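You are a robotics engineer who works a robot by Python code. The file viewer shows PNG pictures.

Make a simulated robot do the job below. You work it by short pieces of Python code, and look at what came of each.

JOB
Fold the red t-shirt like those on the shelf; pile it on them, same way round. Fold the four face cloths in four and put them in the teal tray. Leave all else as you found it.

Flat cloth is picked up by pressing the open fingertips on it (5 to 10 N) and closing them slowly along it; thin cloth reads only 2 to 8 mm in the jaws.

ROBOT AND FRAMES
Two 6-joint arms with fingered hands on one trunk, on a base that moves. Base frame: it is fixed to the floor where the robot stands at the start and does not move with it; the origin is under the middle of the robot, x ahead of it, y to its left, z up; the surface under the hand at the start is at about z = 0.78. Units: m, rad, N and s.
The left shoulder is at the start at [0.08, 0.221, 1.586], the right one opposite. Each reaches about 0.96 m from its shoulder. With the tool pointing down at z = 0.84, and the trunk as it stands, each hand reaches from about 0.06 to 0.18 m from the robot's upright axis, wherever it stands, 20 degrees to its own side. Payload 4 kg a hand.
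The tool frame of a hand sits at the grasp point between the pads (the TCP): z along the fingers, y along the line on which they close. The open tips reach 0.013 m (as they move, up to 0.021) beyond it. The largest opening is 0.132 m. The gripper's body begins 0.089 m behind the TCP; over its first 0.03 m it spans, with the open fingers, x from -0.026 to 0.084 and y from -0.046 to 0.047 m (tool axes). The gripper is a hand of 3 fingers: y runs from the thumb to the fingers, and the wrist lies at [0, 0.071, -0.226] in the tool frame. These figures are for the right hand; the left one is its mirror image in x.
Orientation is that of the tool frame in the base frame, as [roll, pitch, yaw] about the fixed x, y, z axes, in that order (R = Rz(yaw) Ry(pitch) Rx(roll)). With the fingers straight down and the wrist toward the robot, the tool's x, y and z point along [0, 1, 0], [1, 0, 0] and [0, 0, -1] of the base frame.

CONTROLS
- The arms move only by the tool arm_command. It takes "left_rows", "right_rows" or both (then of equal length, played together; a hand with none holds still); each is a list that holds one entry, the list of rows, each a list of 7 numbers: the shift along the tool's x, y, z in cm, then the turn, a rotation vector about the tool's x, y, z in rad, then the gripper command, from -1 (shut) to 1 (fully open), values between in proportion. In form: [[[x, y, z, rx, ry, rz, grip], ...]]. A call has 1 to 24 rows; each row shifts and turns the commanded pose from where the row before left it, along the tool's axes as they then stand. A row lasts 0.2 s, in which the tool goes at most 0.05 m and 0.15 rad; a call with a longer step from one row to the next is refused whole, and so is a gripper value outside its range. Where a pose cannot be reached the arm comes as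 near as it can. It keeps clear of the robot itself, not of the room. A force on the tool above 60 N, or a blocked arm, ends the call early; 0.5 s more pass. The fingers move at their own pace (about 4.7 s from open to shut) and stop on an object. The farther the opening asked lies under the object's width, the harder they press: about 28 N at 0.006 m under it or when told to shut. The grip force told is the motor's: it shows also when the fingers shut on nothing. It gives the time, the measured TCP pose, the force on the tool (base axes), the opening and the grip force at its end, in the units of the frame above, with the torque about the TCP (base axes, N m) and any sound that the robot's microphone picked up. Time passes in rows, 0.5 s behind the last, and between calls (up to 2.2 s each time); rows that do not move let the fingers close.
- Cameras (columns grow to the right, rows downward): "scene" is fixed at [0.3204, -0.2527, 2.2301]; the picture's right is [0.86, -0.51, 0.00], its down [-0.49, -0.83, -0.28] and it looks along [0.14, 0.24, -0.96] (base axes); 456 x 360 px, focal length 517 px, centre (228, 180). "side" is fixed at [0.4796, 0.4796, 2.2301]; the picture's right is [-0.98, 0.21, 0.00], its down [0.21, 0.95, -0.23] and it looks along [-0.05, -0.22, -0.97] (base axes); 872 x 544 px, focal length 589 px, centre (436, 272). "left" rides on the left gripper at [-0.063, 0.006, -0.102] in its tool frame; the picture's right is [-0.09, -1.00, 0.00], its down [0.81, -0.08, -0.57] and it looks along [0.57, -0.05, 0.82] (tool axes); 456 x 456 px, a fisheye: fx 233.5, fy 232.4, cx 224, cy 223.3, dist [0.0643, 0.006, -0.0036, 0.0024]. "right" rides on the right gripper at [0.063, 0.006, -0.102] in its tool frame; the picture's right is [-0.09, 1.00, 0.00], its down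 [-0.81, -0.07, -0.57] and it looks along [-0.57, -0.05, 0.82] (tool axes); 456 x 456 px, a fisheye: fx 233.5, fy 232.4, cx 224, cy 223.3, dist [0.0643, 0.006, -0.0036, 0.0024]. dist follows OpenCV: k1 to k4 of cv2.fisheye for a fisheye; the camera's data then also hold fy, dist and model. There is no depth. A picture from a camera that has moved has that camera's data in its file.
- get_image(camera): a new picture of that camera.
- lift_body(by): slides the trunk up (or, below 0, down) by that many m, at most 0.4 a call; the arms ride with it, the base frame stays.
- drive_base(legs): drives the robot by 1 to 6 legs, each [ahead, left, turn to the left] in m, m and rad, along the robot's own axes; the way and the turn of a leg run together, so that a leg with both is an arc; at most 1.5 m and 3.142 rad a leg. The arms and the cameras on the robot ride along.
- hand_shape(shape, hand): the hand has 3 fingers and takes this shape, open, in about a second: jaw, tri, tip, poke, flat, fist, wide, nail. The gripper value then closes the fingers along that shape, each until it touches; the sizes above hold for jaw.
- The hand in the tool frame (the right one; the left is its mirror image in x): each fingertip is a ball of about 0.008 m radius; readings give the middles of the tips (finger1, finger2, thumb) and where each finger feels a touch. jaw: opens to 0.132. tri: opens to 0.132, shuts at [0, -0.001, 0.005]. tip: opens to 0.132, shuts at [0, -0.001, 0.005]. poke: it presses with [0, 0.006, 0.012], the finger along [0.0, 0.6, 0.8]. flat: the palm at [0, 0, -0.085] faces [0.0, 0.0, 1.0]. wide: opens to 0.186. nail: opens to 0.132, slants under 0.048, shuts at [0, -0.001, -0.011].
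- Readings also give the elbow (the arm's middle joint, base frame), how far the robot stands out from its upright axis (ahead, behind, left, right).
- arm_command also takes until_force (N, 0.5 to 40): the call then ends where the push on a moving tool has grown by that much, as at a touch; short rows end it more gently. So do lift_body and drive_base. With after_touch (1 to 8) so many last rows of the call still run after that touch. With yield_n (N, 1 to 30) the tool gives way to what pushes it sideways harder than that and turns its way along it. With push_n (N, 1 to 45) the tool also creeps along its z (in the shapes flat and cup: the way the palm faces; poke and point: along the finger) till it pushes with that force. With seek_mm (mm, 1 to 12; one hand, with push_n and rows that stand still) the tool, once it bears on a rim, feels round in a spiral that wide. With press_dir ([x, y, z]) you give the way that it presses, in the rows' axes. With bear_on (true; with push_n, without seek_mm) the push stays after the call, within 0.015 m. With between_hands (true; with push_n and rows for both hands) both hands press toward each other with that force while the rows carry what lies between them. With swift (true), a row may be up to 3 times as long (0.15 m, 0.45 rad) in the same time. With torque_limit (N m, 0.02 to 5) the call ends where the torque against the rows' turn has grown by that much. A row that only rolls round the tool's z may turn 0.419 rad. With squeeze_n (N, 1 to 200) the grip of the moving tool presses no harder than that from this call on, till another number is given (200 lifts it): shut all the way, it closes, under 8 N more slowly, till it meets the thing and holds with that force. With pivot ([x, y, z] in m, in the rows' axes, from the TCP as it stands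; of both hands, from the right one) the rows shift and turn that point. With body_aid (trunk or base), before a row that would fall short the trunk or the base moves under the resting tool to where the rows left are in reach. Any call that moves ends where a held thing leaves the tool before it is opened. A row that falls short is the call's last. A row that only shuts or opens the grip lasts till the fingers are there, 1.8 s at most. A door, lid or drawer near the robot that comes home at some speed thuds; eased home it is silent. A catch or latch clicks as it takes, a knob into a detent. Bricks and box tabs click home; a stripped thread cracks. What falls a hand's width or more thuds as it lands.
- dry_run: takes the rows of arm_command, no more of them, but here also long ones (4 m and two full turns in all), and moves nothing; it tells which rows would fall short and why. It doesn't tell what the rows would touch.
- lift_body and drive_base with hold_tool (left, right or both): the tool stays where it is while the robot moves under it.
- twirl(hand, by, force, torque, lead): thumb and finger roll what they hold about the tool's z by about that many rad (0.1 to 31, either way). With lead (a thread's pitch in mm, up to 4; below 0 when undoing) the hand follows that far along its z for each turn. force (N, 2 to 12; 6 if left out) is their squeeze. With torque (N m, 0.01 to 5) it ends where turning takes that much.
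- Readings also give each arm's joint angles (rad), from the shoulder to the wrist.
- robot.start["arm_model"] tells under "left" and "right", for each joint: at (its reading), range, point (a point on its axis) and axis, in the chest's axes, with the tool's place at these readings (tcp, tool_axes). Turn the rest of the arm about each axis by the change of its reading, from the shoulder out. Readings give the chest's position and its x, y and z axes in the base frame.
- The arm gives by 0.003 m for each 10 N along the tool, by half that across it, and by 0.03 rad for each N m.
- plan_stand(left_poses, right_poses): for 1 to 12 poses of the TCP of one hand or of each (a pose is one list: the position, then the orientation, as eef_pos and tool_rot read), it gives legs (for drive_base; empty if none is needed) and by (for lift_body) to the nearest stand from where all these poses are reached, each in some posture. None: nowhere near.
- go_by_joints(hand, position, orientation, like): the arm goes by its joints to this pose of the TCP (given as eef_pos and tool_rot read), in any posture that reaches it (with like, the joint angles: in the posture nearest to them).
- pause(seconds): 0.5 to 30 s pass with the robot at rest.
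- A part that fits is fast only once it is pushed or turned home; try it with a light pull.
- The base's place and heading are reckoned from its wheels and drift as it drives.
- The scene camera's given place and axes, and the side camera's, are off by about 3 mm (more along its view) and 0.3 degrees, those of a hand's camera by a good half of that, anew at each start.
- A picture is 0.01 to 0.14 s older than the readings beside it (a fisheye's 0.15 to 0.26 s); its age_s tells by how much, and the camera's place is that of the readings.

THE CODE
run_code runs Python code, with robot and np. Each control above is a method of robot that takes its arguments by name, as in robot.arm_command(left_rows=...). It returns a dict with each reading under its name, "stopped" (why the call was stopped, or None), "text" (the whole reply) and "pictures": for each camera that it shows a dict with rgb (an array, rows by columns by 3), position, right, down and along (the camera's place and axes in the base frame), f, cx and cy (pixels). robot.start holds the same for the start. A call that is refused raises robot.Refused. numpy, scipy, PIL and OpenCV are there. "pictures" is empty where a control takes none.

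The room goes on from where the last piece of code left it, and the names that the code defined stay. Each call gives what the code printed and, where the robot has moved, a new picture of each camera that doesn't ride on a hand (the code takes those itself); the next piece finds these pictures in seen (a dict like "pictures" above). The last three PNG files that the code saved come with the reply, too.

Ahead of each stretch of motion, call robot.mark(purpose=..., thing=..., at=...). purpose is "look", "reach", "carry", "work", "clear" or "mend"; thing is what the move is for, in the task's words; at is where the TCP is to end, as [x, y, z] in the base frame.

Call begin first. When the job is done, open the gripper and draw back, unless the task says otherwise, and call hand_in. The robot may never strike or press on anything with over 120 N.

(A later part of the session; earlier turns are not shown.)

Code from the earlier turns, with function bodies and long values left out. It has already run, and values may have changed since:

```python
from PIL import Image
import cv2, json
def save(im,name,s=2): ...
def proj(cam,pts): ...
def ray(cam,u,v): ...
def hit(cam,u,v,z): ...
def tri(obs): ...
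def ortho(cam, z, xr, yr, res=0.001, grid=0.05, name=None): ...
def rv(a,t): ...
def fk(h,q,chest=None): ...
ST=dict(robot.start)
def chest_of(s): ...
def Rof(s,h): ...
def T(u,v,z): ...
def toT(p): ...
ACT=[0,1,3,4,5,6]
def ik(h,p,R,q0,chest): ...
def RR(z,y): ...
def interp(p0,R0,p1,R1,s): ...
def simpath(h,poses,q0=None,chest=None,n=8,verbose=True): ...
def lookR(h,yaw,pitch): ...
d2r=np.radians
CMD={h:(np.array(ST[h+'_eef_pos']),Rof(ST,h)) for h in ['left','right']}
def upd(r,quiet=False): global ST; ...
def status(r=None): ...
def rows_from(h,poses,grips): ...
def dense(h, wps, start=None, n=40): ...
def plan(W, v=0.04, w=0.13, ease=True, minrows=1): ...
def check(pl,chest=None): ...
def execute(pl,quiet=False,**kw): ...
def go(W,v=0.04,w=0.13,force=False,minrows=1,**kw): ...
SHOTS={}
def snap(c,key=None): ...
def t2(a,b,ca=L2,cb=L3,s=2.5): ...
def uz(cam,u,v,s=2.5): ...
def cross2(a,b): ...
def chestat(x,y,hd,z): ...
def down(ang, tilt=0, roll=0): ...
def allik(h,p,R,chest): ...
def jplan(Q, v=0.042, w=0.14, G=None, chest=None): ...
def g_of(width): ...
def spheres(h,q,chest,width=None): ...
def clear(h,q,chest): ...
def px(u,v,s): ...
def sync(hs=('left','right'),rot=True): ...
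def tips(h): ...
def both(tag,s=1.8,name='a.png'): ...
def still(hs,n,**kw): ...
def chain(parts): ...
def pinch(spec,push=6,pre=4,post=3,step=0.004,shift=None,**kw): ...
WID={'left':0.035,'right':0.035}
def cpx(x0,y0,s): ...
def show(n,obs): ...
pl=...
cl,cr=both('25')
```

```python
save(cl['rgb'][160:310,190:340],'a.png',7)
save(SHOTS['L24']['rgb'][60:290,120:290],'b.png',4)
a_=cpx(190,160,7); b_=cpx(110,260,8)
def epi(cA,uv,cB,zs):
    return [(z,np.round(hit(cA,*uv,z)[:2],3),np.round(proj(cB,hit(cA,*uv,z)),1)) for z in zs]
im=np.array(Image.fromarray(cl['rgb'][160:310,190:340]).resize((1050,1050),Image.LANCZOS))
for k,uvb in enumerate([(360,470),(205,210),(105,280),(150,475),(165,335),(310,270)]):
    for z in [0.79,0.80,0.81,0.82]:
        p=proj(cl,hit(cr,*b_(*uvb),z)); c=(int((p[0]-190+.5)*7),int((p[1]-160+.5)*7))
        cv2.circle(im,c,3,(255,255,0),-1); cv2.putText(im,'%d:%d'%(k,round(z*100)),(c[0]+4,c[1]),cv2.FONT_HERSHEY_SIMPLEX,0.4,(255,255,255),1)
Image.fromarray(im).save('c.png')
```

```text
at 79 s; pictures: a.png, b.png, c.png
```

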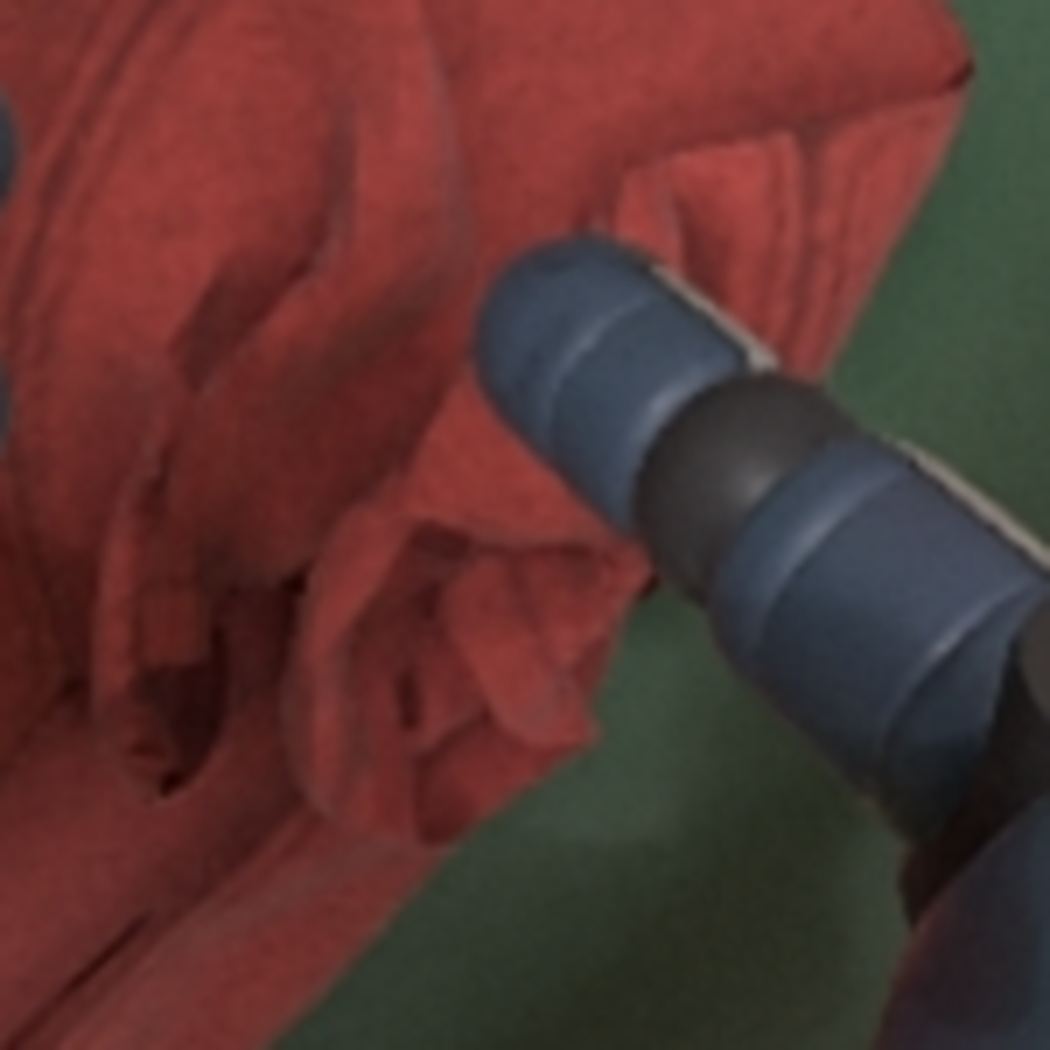

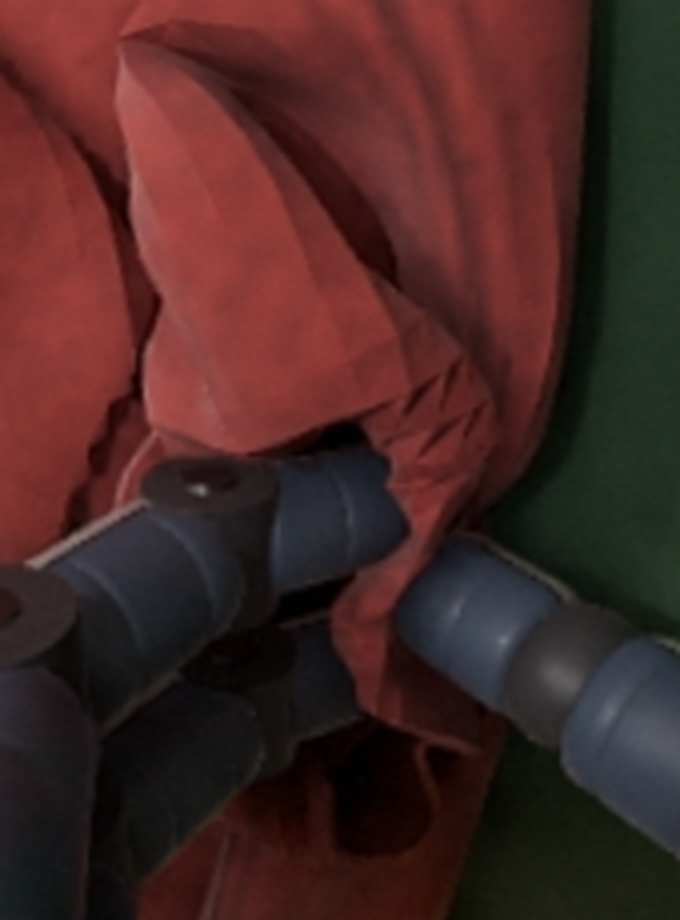

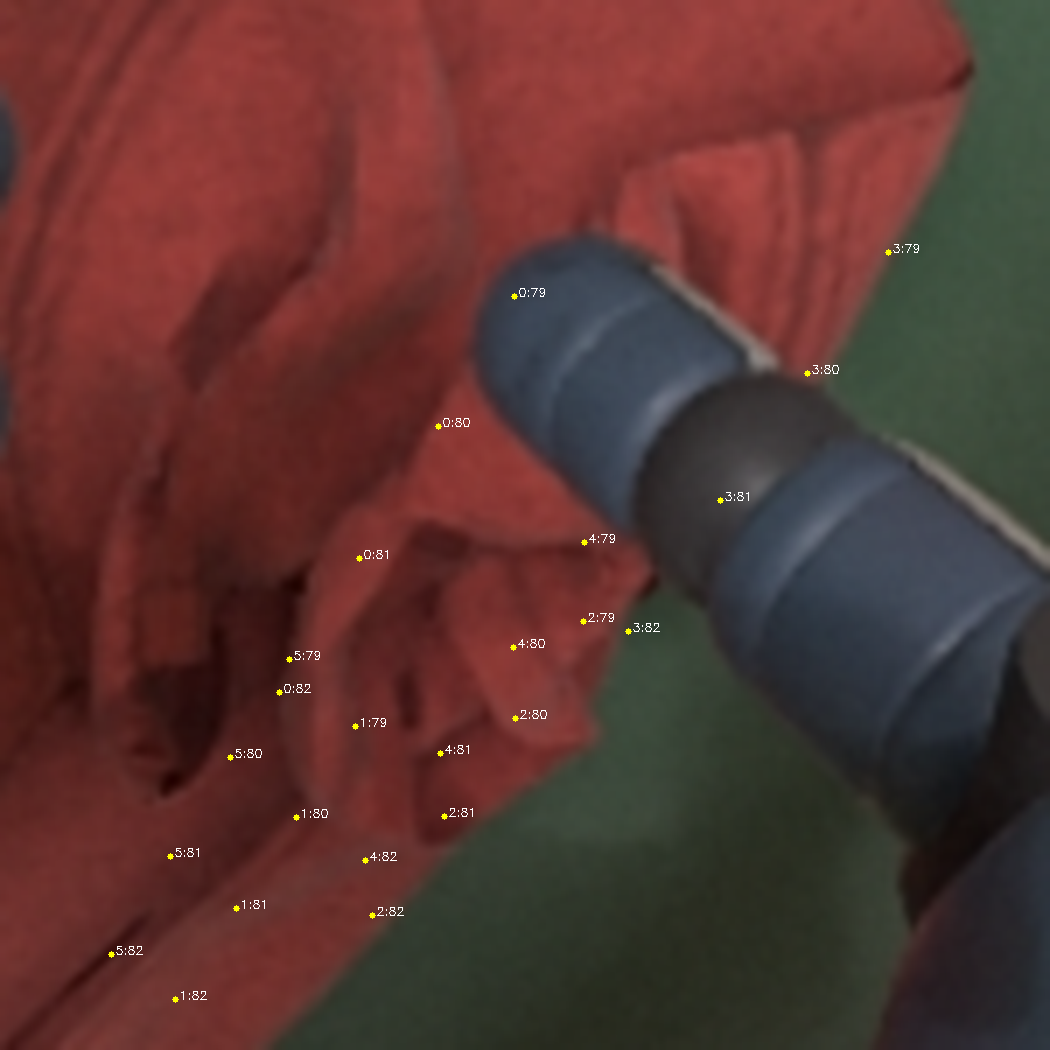

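```python
sync(['left']); WID['left']=0.055
print([np.round(hit(cl,*a_(*uv),z),3) for uv,z in [((650,570),0.817),((595,735),0.805),((430,830),0.81),((300,700),0.805),((370,520),0.81)]])
robot.mark(purpose='mend',thing='red t-shirt, doubled-back far sleeve',at=[0.606,-0.203,0.815])
r=go({'left':[([0.595,-0.198,0.853],down(182,roll=12),g_of(0.056)),([0.608,-0.203,0.835],down(180,roll=4)),([0.608,-0.203,0.814],down(180,roll=1))]},v=0.03)
both('26',name='b.png')
r=pinch({'left':0.8},push=None,pre=0,post=3,step=0.005)
cl,cr=both('27');
```

```text
[array([ 0.61 , -0.181,  0.817]), array([ 0.634, -0.224,  0.805]), array([ 0.611, -0.248,  0.81 ]), array([ 0.576, -0.229,  0.805]), array([ 0.566, -0.189,  0.81 ])]
check left 7 rows err 0.0000 marg 0.42 jump 0.13 (0.028, 'wrist', 'shelf1') [-0.39  0.34  1.45 -0.37 -1.17 -2.58]
t=81.0 stopped=None chest z 1.342
  left [ 0.6081 -0.2036  0.8141] T [ 0.632 -0.11   0.814] dcmd [ 0.1 -0.6  0.1] drot 0.005 F [-1.0, -0.5, -0.1] w 0.0551 gf 0.1 (0.041, 'wrist', 'shelf1')
  right [ 0.4697 -0.4605  0.88  ] T [ 0.533 -0.385  0.88 ] dcmd [-0.3 -0.5  0. ] drot 0.004 F [1.0, 0.2, -0.6] w 0.0313 gf 0.0 (0.062, 'wrist', 'shelf1')
t=84.0 stopped=None chest z 1.342
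  left [ 0.5871 -0.2037  0.813 ] T [ 0.611 -0.114  0.813] dcmd [0. 0. 0.] drot 0.003 F [-0.4, 0.0, -0.3] w 0.009 gf 27.7 (0.043, 'wrist', 'shelf1')
  right [ 0.4699 -0.4606  0.8799] T [ 0.533 -0.385  0.88 ] dcmd [-0.1 -0.6 -0.1] drot 0.004 F [0.5, 0.2, 0.2] w 0.0313 gf 0.0 (0.062, 'wrist', 'shelf1')
left [[-0.0128, 0.0073, 0.0026], [0.012, 0.0069, 0.0026], [0.001, -0.0023, -0.0007]]
at 84 s; pictures: scene, side, b.png, a.png
```

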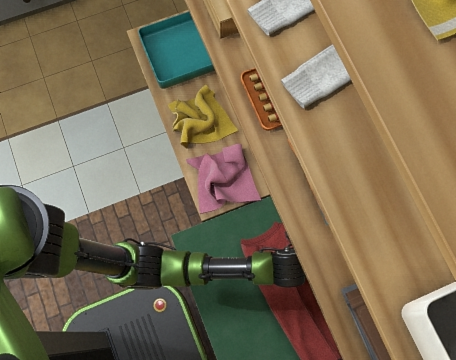

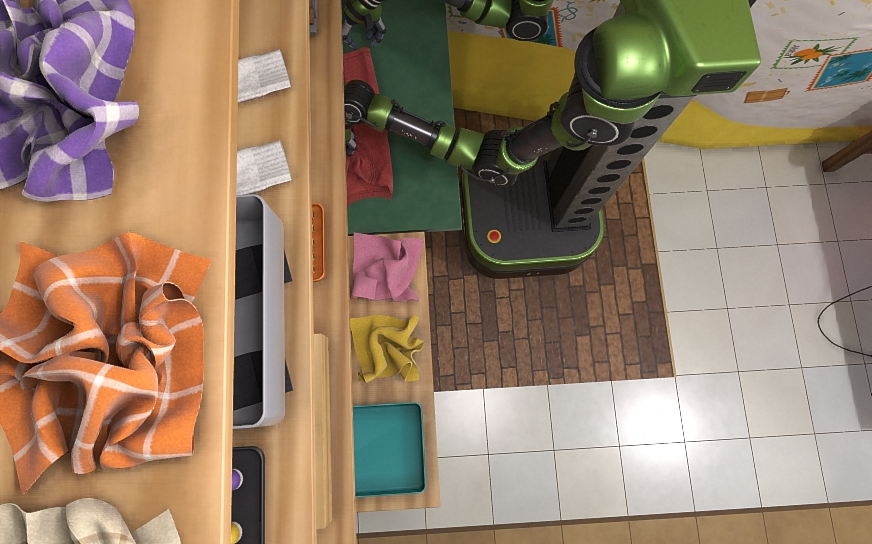

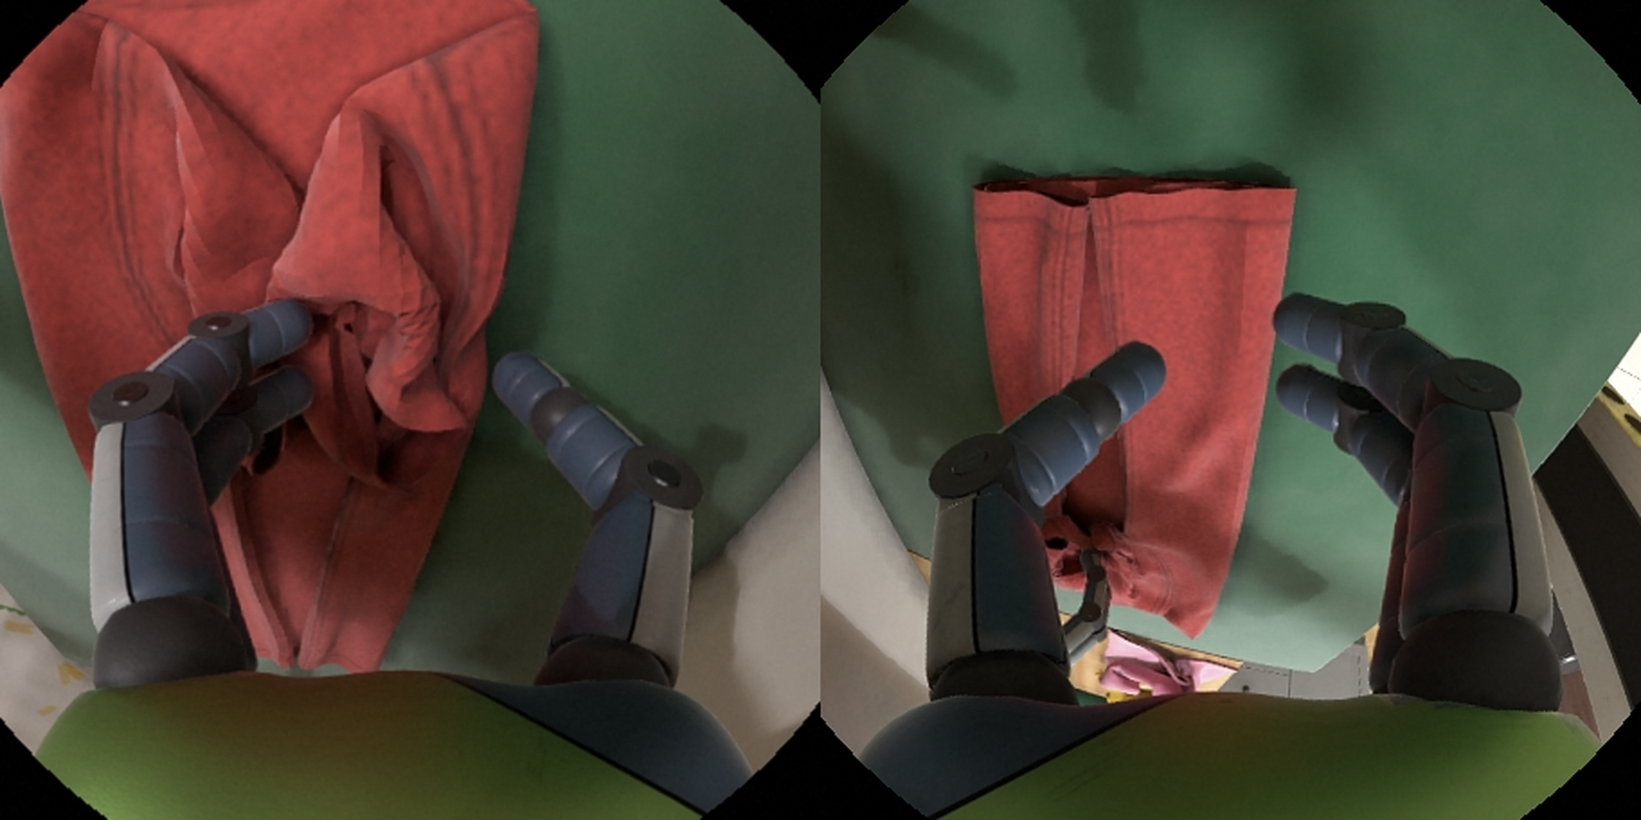

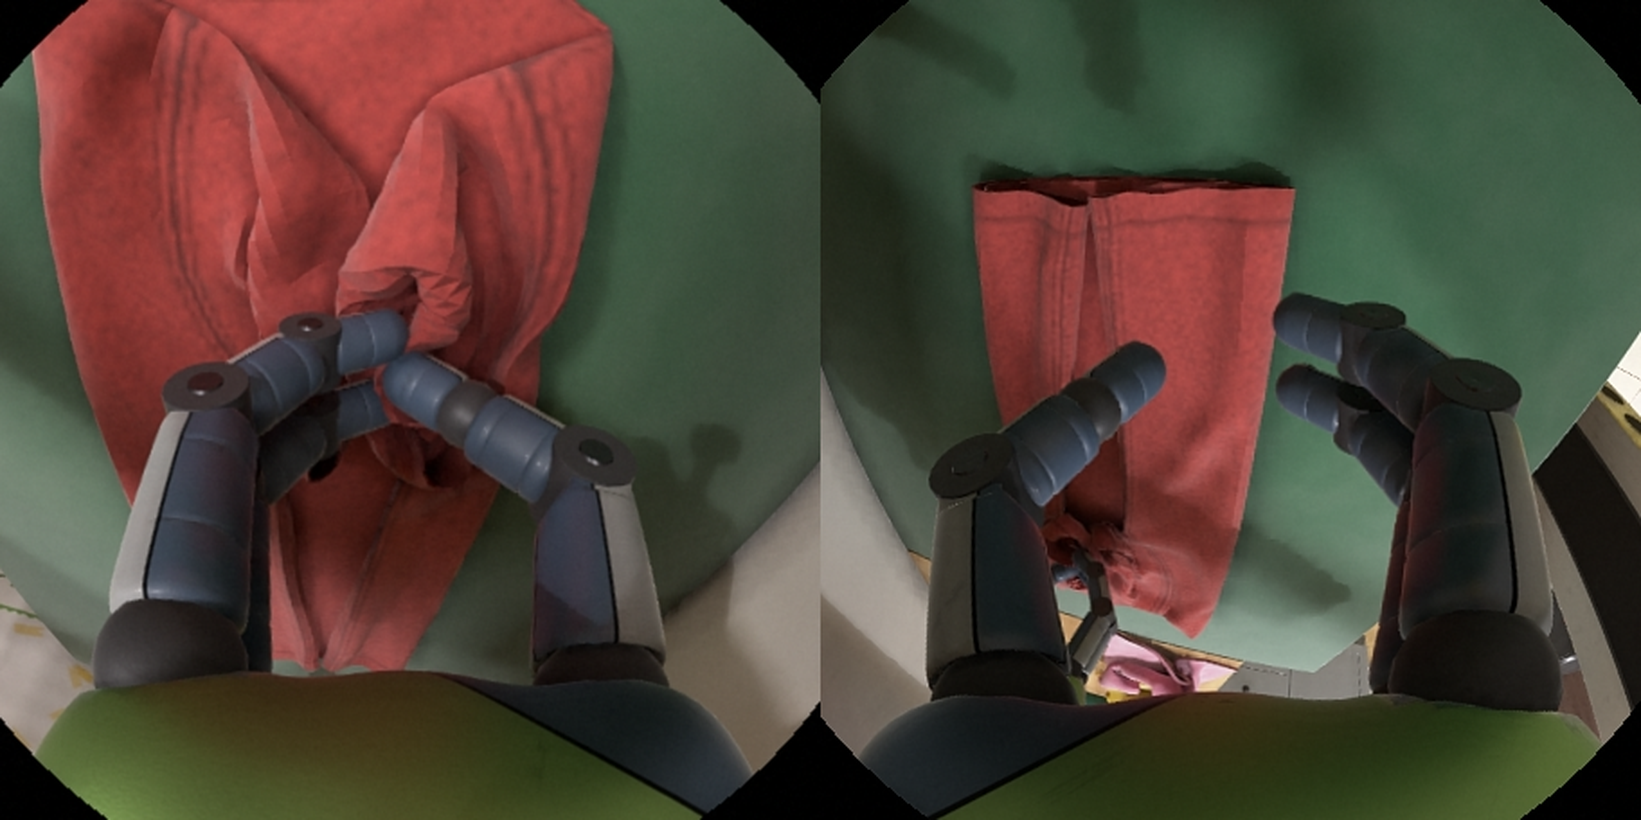

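```python
r=go({'left':[([0.572,-0.20,0.828],down(180,roll=6)),([0.525,-0.188,0.826],down(180,roll=16))]},v=0.015)
cl,cr=both('28')
Image.fromarray(np.hstack([ortho(cl,0.789,(0.38,0.72),(-0.55,0.0),0.0007,0.05),ortho(cr,0.789,(0.38,0.72),(-0.55,0.0),0.0007,0.05)])).save('c.png')
```

```text
check left 6 rows err 0.0000 marg 0.45 jump 0.08 (0.043, 'wrist', 'shelf1') [-0.54  0.01  1.84 -0.63 -1.08 -2.39]
t=85.8 stopped=None chest z 1.342
  left [ 0.5256 -0.1878  0.8273] T [ 0.548 -0.107  0.827] dcmd [0.6 0.2 1.3] drot 0.004 F [-0.3, -1.3, -1.4] w 0.009 gf 27.9 (0.113, 'wrist', 'shelf1')
  right [ 0.4701 -0.4605  0.8798] T [ 0.534 -0.385  0.88 ] dcmd [ 0.1 -0.5 -0.2] drot 0.004 F [0.6, -0.2, -0.3] w 0.0313 gf 0.1 (0.061, 'wrist', 'shelf1')
at 86 s; pictures: scene, side, a.png, c.png
```

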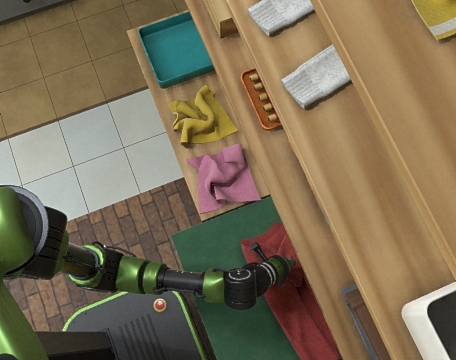

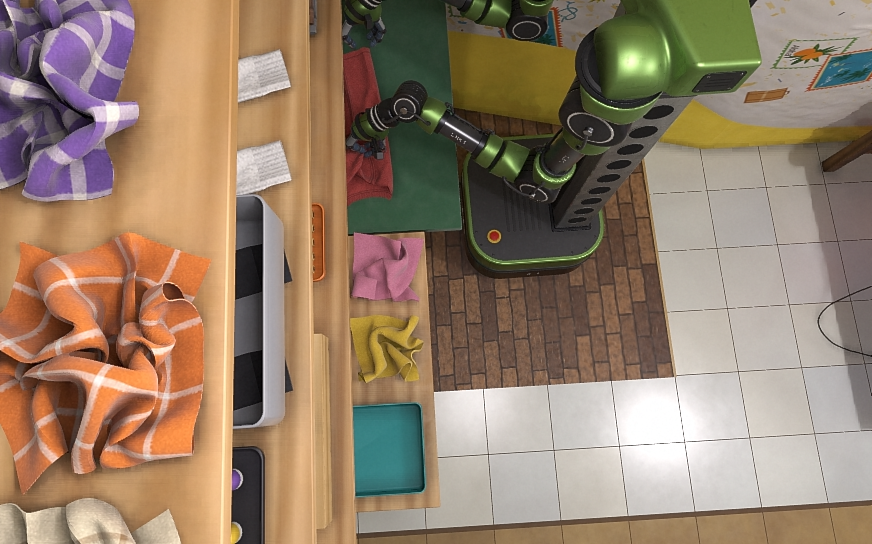

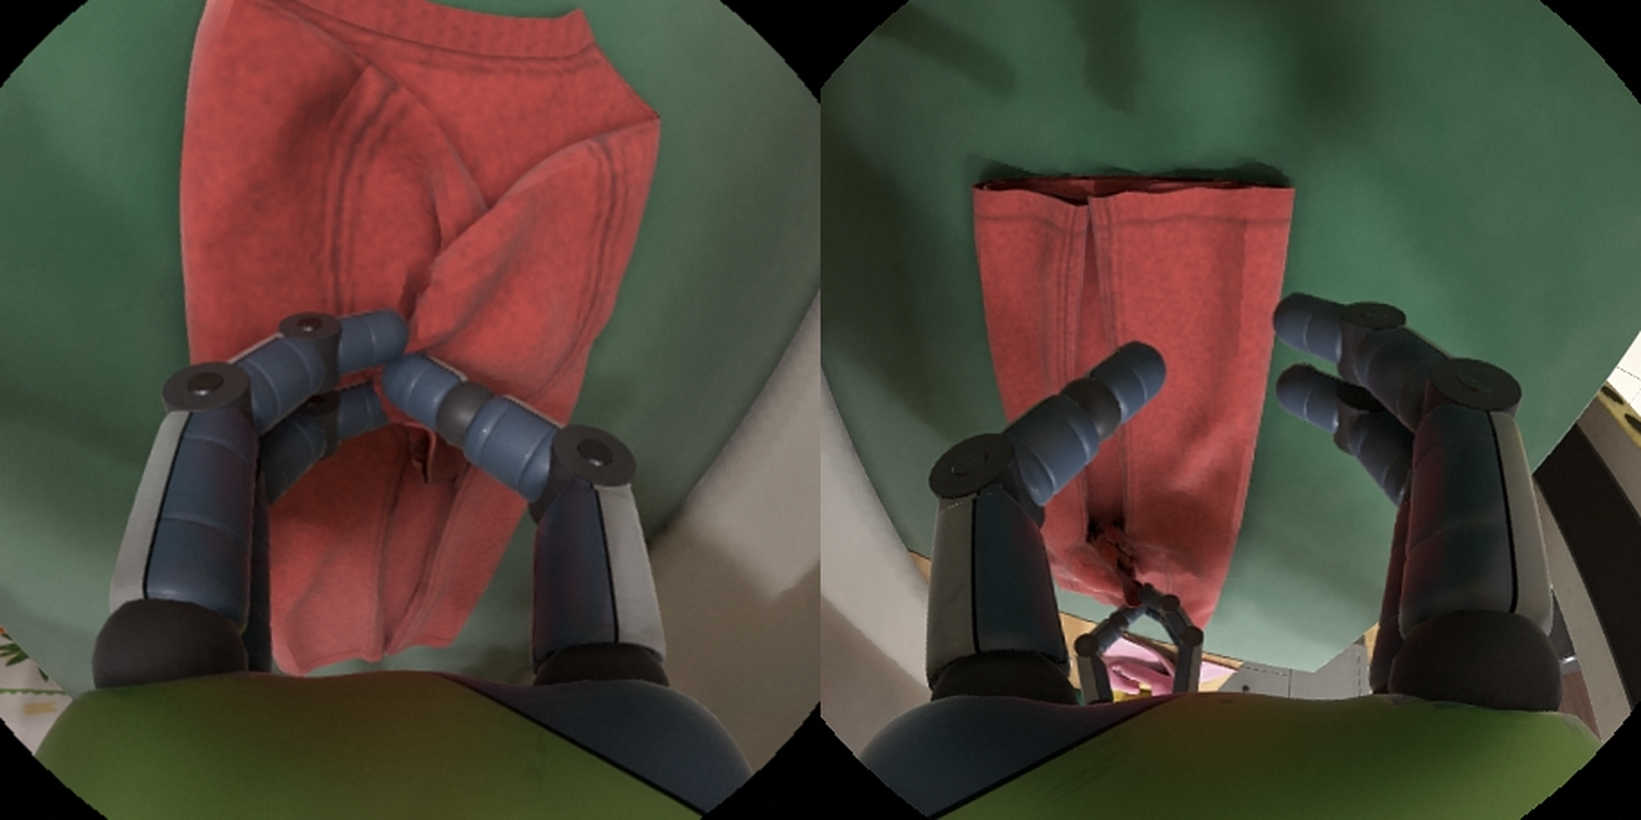

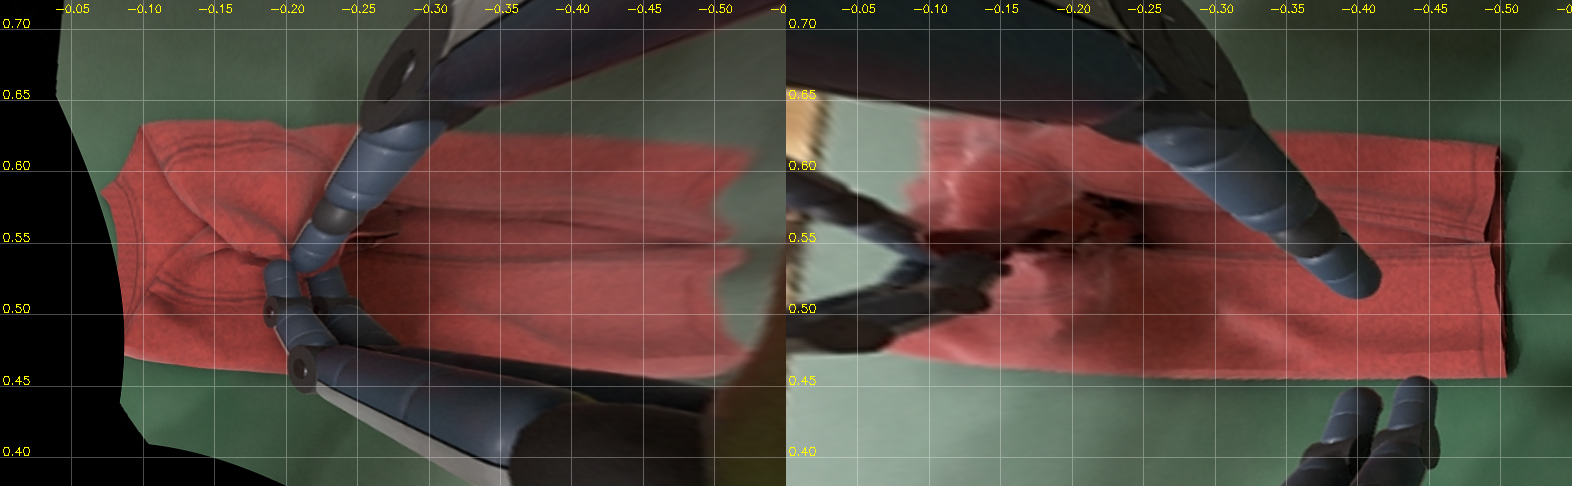

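```python
def armgap(ql,qr,chest):
    A=spheres('left',ql,chest);B=spheres('right',qr,chest); best=(9,)
    for c,r,n in A:
        for c2,r2,n2 in B:
            d=np.linalg.norm(c-c2)-r-r2
            if d<best[0]: best=(round(float(d),3),n,n2)
    return best
def sim2(seq,q0=None,chest=None,n=5):
    chest=chest or chest_of(ST); q={h:np.array(q0[h] if q0 else ST[h+'_joint angles']) for h in['left','right']}
    cur={h:fk(h,q[h],chest)[:2] for h in q}
    for W in seq:
        we=0;wm=9;wc=(9,);wg=(9,);jump=0
        for s in np.linspace(0,1,n+1)[1:]:
            for h in W:
                p,R=interp(*cur[h],np.array(W[h][0],float),W[h][1],s); qn,e,m=ik(h,p,R,q[h],chest); jump=max(jump,np.abs(qn-q[h]).max()); q[h]=qn
                we=max(we,e);wm=min(wm,m);wc=min(wc,clear(h,q[h],chest)+(h,),key=lambda a:a[0])
            wg=min(wg,armgap(q['left'],q['right'],chest),key=lambda a:a[0])
        for h in W: cur[h]=(np.array(W[h][0],float),W[h][1])
        print('err %.4f marg %.2f jump %.2f'%(we,wm,jump),wc,wg,np.round(q['left'][ACT],2),np.round(q['right'][ACT],2))
    return q
def lean(R,dx=0,dy=0):
    # lean the hand so that its wrist moves toward +x by dx deg and toward +y by dy deg (base axes)
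    return rv([0,1,0],d2r(dx))@rv([1,0,0],-d2r(dy))@R
WID={'left':0.035,'right':0.035}
seq=[{'left':([0.484,-0.085,0.85],down(240))},
     {'left':([0.484,-0.085,0.795],down(270))},
     {'left':([0.484,-0.10,0.81],lean(down(270),-20,35))},
     {'right':([0.58,-0.22,0.85],lean(down(245),-5,-15))},
     {'right':([0.607,-0.102,0.83],down(265))},
     {'right':([0.607,-0.102,0.795],down(265))},
     {'left':([0.482,-0.17,0.86],lean(down(270),-22,35)),'right':([0.605,-0.18,0.86],lean(down(265),0,-22))},
     {'left':([0.478,-0.29,0.885],lean(down(270),-22,32)),'right':([0.60,-0.29,0.885],lean(down(265),0,-30))},
     {'left':([0.474,-0.40,0.86],lean(down(270),-22,30)),'right':([0.597,-0.39,0.86],lean(down(265),0,-28))},
     {'left':([0.471,-0.468,0.815],lean(down(270),-20,30)),'right':([0.594,-0.456,0.815],lean(down(265),0,-22))},
     {'left':([0.471,-0.51,0.815],lean(down(270),-20,34)),'right':([0.594,-0.51,0.815],lean(down(265),0,-2))}]
sim2(seq);
```

```text
err 0.0000 marg 0.13 jump 0.17 (0.044, 'wrist', 'shelf1', 'left') (0.179, 'wrist', 'palm') [-0.38  0.1   1.89 -0.74 -1.88 -1.85] [ 0.13 -0.04  2.1   0.34 -1.29  2.74]
err 0.0159 marg 0.00 jump 0.11 (0.047, 'wrist', 'shelf1', 'left') (0.211, 'wrist', 'palm') [-0.34  0.14  1.65 -0.69 -2.01 -1.34] [ 0.13 -0.04  2.1   0.34 -1.29  2.74]
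err 0.0000 marg 0.02 jump 0.13 (0.069, 'wrist', 'shelf1', 'left') (0.233, 'wrist', 'palm') [-0.12 -0.16  2.   -0.17 -1.53 -1.32] [ 0.13 -0.04  2.1   0.34 -1.29  2.74]
err 0.0000 marg 0.37 jump 0.18 (0.023, 'wrist', 'shelf1', 'right') (0.104, 'tip', 'tip') [-0.12 -0.16  2.   -0.17 -1.53 -1.32] [-0.23  0.33  1.5   0.85 -1.33  2.11]
err 0.0000 marg 0.64 jump 0.14 (0.025, 'wrist', 'shelf1', 'right') (0.089, 'tip', 'tip') [-0.12 -0.16  2.   -0.17 -1.53 -1.32] [-0.5   0.65  1.    0.64 -1.35  1.97]
err 0.0000 marg 0.67 jump 0.03 (0.032, 'wrist', 'shelf1', 'right') (0.087, 'tip', 'tip') [-0.12 -0.16  2.   -0.17 -1.53 -1.32] [-0.5   0.66  0.87  0.65 -1.26  1.9 ]
err 0.0000 marg 0.33 jump 0.10 (0.038, 'wrist', 'shelf1', 'right') (0.087, 'tip', 'tip') [-0.33 -0.08  2.07 -0.25 -1.68 -1.15] [-0.24  0.52  1.18  1.06 -1.49  1.8 ]
err 0.0000 marg 0.17 jump 0.07 (0.036, 'wrist', 'shelf1', 'right') (0.088, 'tip', 'tip') [-0.63  0.13  1.92 -0.38 -1.84 -0.92] [ 0.    0.51  1.2   1.23 -1.69  1.73]
err 0.0000 marg 0.17 jump 0.08 (0.04, 'wrist', 'shelf1', 'right') (0.025, 'wrist', 'elbow') [-0.81  0.33  1.57 -0.42 -1.8  -0.71] [ 0.17  0.57  1.05  1.19 -1.81  1.57]
err 0.0000 marg 0.19 jump 0.08 (0.06, 'wrist', 'shelf1', 'right') (-0.016, 'wrist', 'elbow') [-0.87  0.48  1.21 -0.39 -1.65 -0.57] [ 0.24  0.64  0.85  1.04 -1.81  1.38]
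err 0.0000 marg 0.20 jump 0.07 (0.043, 'wrist', 'shelf1', 'right') (-0.05, 'wrist', 'elbow') [-0.9   0.56  1.07 -0.35 -1.55 -0.53] [ 0.22  0.6   1.04  0.72 -1.8   1.42]
at 86 s; pictures: none, as the robot has not moved
```

```python
ch=chest_of(ST)
qC,e,m=ik('left',np.array([0.488,-0.08,0.85]),down(100),[-0.2,0.1,0,1.8,0.6,-1.5,2.2],ch); print(qC,e,m)
q0={'left':qC,'right':ST['right_joint angles']}
seq=[{'left':([0.488,-0.08,0.795],down(100)),'right':([0.58,-0.22,0.85],lean(down(240),-5,-15))},
     {'right':([0.61,-0.102,0.83],down(250))},
     {'right':([0.61,-0.102,0.795],down(250))},
     {'left':([0.486,-0.16,0.86],lean(down(95),-15,0)),'right':([0.607,-0.18,0.86],lean(down(260),-3,-22))},
     {'left':([0.482,-0.29,0.885],lean(down(90),-20,5)),'right':([0.603,-0.29,0.885],lean(down(270),0,-30))},
     {'left':([0.478,-0.40,0.86],lean(down(90),-10,5)),'right':([0.60,-0.39,0.86],lean(down(270),0,-28))},
     {'left':([0.475,-0.468,0.815],lean(down(90),-5,8)),'right':([0.597,-0.456,0.815],lean(down(270),0,-22))},
     {'left':([0.475,-0.51,0.815],lean(down(90),-5,22)),'right':([0.597,-0.51,0.815],lean(down(270),0,-2))}]
sim2(seq,q0);
```

```text
[-0.02604968  0.04570159  0.          1.9516925   0.65682839 -1.69439868
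  2.09489357] 1.6784283009556377e-09 0.3127313201052939
err 0.0000 marg 0.34 jump 0.17 (0.023, 'wrist', 'shelf1', 'right') (0.087, 'fing', 'tip') [-0.03  0.01  1.83  0.65 -1.57  2.  ] [-0.24  0.31  1.52  0.81 -1.29  2.19]
err 0.0000 marg 0.73 jump 0.12 (0.025, 'wrist', 'shelf1', 'right') (0.017, 'cam', 'palm') [-0.03  0.01  1.83  0.65 -1.57  2.  ] [-0.51  0.61  1.08  0.54 -1.22  2.23]
err 0.0000 marg 0.78 jump 0.02 (0.032, 'wrist', 'shelf1', 'right') (0.008, 'cam', 'palm') [-0.03  0.01  1.83  0.65 -1.57  2.  ] [-0.51  0.61  0.96  0.56 -1.13  2.17]
err 0.0000 marg 0.47 jump 0.10 (0.039, 'wrist', 'shelf1', 'right') (0.015, 'cam', 'palm') [-0.28 -0.03  2.04  0.51 -1.44  2.06] [-0.24  0.48  1.25  1.05 -1.42  1.85]
err 0.0000 marg 0.27 jump 0.06 (0.036, 'wrist', 'shelf1', 'right') (0.05, 'cam', 'palm') [-0.55  0.1   1.93  0.42 -1.3   2.15] [ 0.    0.54  1.15  1.24 -1.74  1.64]
err 0.0000 marg 0.15 jump 0.09 (0.033, 'wrist', 'shelf1', 'left') (0.035, 'cam', 'palm') [-0.68  0.34  1.56  0.43 -1.22  2.31] [ 0.16  0.61  0.99  1.18 -1.86  1.48]
err 0.0000 marg 0.15 jump 0.08 (0.036, 'wrist', 'shelf1', 'left') (0.021, 'cam', 'palm') [-0.73  0.48  1.21  0.54 -1.02  2.27] [ 0.24  0.68  0.78  1.02 -1.84  1.29]
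err 0.0000 marg 0.16 jump 0.07 (0.043, 'wrist', 'shelf1', 'right') (0.02, 'cam', 'palm') [-0.71  0.47  1.13  0.85 -0.83  2.03] [ 0.21  0.63  0.99  0.71 -1.84  1.34]
at 86 s; pictures: none, as the robot has not moved
```

```python
sync()
robot.mark(purpose='clear',thing='red t-shirt, far sleeve laid flat',at=[0.47,-0.15,0.88])
pl=chain([({'left':[([0.513,-0.186,0.813],down(180,roll=12))]},dict(v=0.012)),
          ({'left':[([0.503,-0.186,0.815],down(180,roll=0),g_of(0.034))]},dict(minrows=6,ease=False)),
          ({'left':[([0.468,-0.186,0.815],down(180,roll=0)),([0.455,-0.15,0.88],down(200,roll=0))]},dict(v=0.025))])
if check(pl): r=execute(pl)
cl,cr=both('29')
Image.fromarray(np.hstack([ortho(cl,0.789,(0.38,0.72),(-0.55,0.0),0.0007,0.05),ortho(cr,0.789,(0.38,0.72),(-0.55,0.0),0.0007,0.05)])).save('c.png')
ch=chest_of(ST); sync()
qC,e,m=ik('left',np.array([0.475,-0.07,0.87]),lean(down(112),-8,0),qC,ch); print(qC,e,m)
qR,e,m=ik('right',np.array([0.585,-0.20,0.86]),lean(down(240),-10,-15),ST['right_joint angles'],ch); print(qR,e,m)
pl=jplan({'left':[qC],'right':[qR]},G={'left':g_of(0.036),'right':g_of(0.036)}); print(check(pl))
for h in pl: print(np.round([p for p,R in pl[h][0]][::3],3))
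```

```text
check left 15 rows err 0.0000 marg 0.35 jump 0.09 (0.076, 'wrist', 'shelf1') [-0.52  0.04  2.05 -0.58 -1.66 -2.31]
t=89.3 stopped=None chest z 1.342
  left [ 0.4548 -0.1502  0.8796] T [ 0.472 -0.081  0.88 ] dcmd [-0.2 -0.2 -0.4] drot 0.010 F [-0.9, -0.4, -0.6] w 0.0331 gf 0.2 (0.085, 'wrist', 'shelf1')
  right [ 0.47   -0.4604  0.8799] T [ 0.534 -0.385  0.88 ] dcmd [-0.1  0.1  0.1] drot 0.000 F [0.5, -0.2, -0.2] w 0.0313 gf 0.0 (0.061, 'wrist', 'shelf1')
[-0.03717503 -0.09263201  0.          2.14588481  0.55565442 -1.51477703
  2.20607402] 2.9866213694082274e-10 0.4197451916187118
[-0.27916828  0.2878409   0.          1.56829664  0.79585125 -1.21327498
  2.17291335] 1.5756874403783618e-10 0.7938550194036555
check left 37 rows err 0.0000 marg 0.36 jump 0.13 (0.073, 'wrist', 'shelf1') [-0.04 -0.09  2.15  0.56 -1.51  2.21]
check right 37 rows err 0.0000 marg 0.28 jump 0.02 (0.02, 'wrist', 'shelf1') [-0.28  0.29  1.57  0.8  -1.21  2.17]
True
[[ 0.457 -0.156  0.879]
 [ 0.471 -0.187  0.882]
 [ 0.492 -0.208  0.895]
 [ 0.517 -0.216  0.913]
 [ 0.543 -0.208  0.93 ]
 [ 0.566 -0.188  0.943]
 [ 0.582 -0.158  0.947]
 [ 0.588 -0.124  0.941]
 [ 0.581 -0.092  0.928]
 [ 0.564 -0.069  0.908]
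 [ 0.537 -0.057  0.889]
 [ 0.504 -0.059  0.875]
 [ 0.475 -0.07   0.87 ]]
[[ 0.472 -0.458  0.879]
 [ 0.487 -0.44   0.875]
 [ 0.501 -0.421  0.871]
 [ 0.513 -0.402  0.868]
 [ 0.525 -0.382  0.865]
 [ 0.536 -0.361  0.863]
 [ 0.546 -0.339  0.861]
 [ 0.556 -0.317  0.86 ]
 [ 0.564 -0.294  0.859]
 [ 0.571 -0.27   0.859]
 [ 0.577 -0.246  0.859]
 [ 0.582 -0.221  0.859]
 [ 0.585 -0.2    0.86 ]]
at 89 s; pictures: scene, side, a.png, c.png
```

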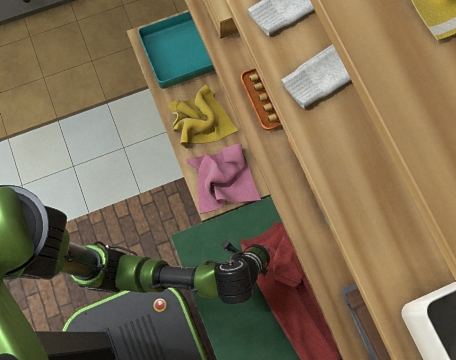

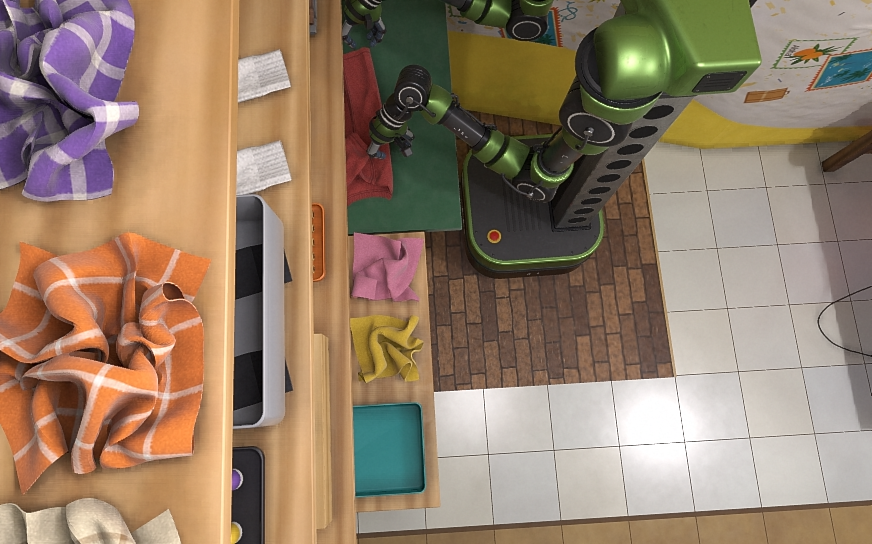

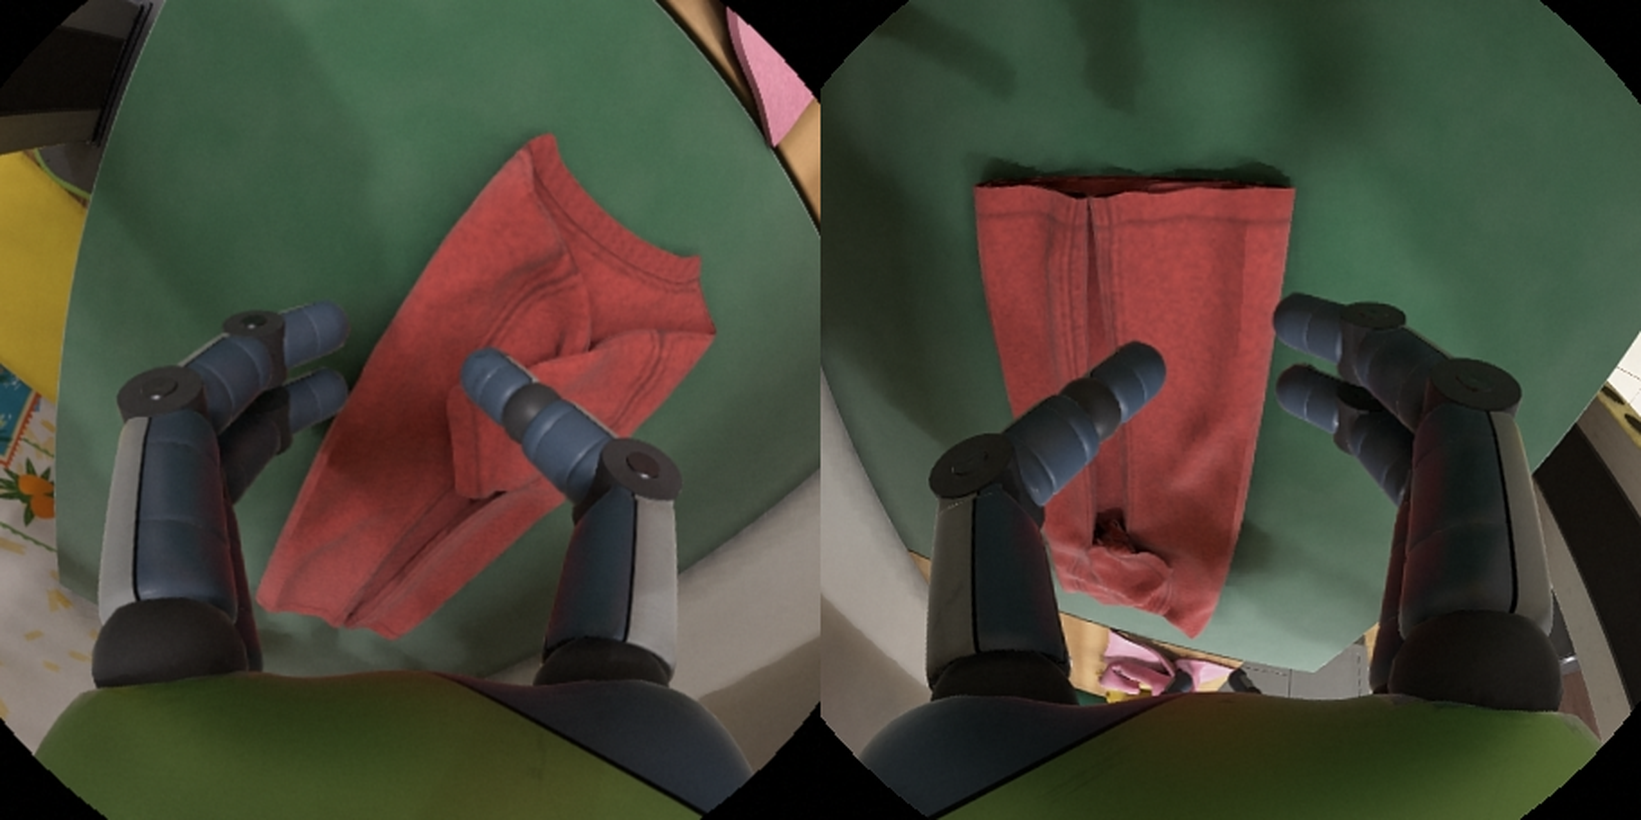

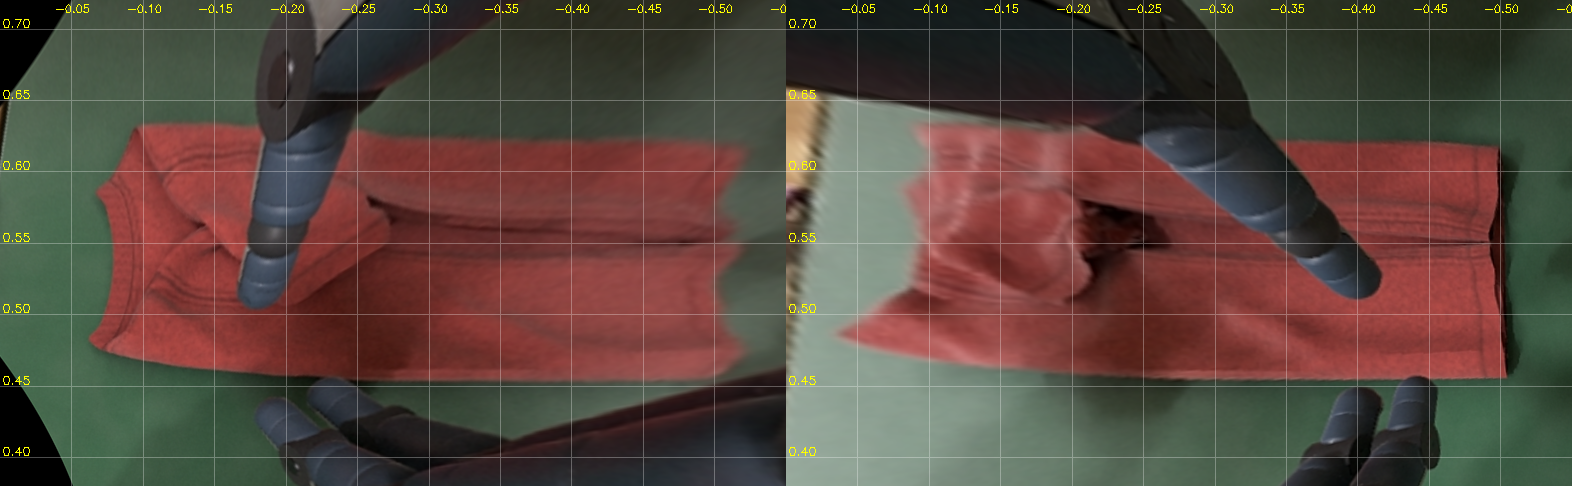

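```python
def check(pl,chest=None,ret=False):
    chest=chest or chest_of(ST); ok=True; Q={h:np.array(ST[h+'_joint angles']) for h in['left','right']}
    st={h:[0,9,(9,),0] for h in pl}; wg=(9,); N=len(next(iter(pl.values()))[0])
    for i in range(N):
        for h in pl:
            p,R=pl[h][0][i]; qn,e,m=ik(h,p,R,Q[h],chest); s=st[h]; s[3]=max(s[3],np.abs(qn-Q[h]).max()); Q[h]=qn
            s[0]=max(s[0],e); s[1]=min(s[1],m); s[2]=min(s[2],clear(h,qn,chest),key=lambda a:a[0])
        wg=min(wg,armgap(Q['left'],Q['right'],chest),key=lambda a:a[0])
    for h in pl:
        s=st[h]; a=np.array(rows_from(h,*pl[h])); mv=np.linalg.norm(a[:,:3],axis=1).max(); mw=np.linalg.norm(a[:,3:6],axis=1).max()
        print('check',h,N,'rows err %.4f marg %.2f jump %.2f'%(s[0],s[1],s[3]),s[2],np.round(Q[h][ACT],2),'max row %.1f cm %.3f'%(mv,mw))
        if s[0]>0.003 or s[2][0]<0.005 or mv>4.99 or mw>0.1499: ok=False
    print('  arm gap',wg)
    if wg[0]<0.0: ok=False
    return (ok,Q) if ret else ok
def straighten(pl,h,k):
    N=len(pl[h][0]); p0=CMD[h][0]; p1=pl[h][0][-1][0]
    pl[h]=([(p*(1-k)+k*(p0+(p1-p0)*(i+1)/N),R) for i,(p,R) in enumerate(pl[h][0])],pl[h][1])
qR,e,m=ik('right',np.array([0.595,-0.17,0.85]),lean(down(243),-8,-12),qR,ch)
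pl=jplan({'left':[qC],'right':[qR]},G={'left':g_of(0.036),'right':g_of(0.036)})
straighten(pl,'left',0.6)
robot.mark(purpose='reach',thing='red t-shirt, both shoulders',at=[0.488,-0.08,0.795])
if check(pl):
    r=execute(pl)
    cl,cr=both('30')
    Image.fromarray(np.hstack([ortho(cl,0.787,(0.42,0.68),(-0.25,0.0),0.0004,0.025),ortho(cr,0.787,(0.42,0.68),(-0.25,0.0),0.0004,0.025)])).save('c.png')
```

```text
check left 37 rows err 0.0000 marg 0.36 jump 0.14 (0.083, 'wrist', 'shelf1') [-0.04 -0.09  2.15  0.56 -1.51  2.21] max row 0.6 cm 0.139
check right 37 rows err 0.0000 marg 0.28 jump 0.02 (0.019, 'wrist', 'shelf1') [-0.35  0.36  1.46  0.73 -1.2   2.18] max row 1.0 cm 0.029
  arm gap (0.072, 'fing', 'palm')
t=98.3 stopped=None chest z 1.342
  left [ 0.4748 -0.0691  0.8694] T [0.48  0.003 0.869] dcmd [-0.2  0.9 -0.6] drot 0.012 F [-0.4, -0.9, -1.0] w 0.0349 gf 0.0 (0.083, 'wrist', 'shelf1')
  right [ 0.5944 -0.1697  0.8489] T [ 0.613 -0.079  0.849] dcmd [-0.6  0.3 -1.1] drot 0.007 F [1.0, -0.1, 0.6] w 0.0346 gf 0.0 (0.029, 'wrist', 'shelf1')
at 98 s; pictures: scene, side, a.png, c.png
```

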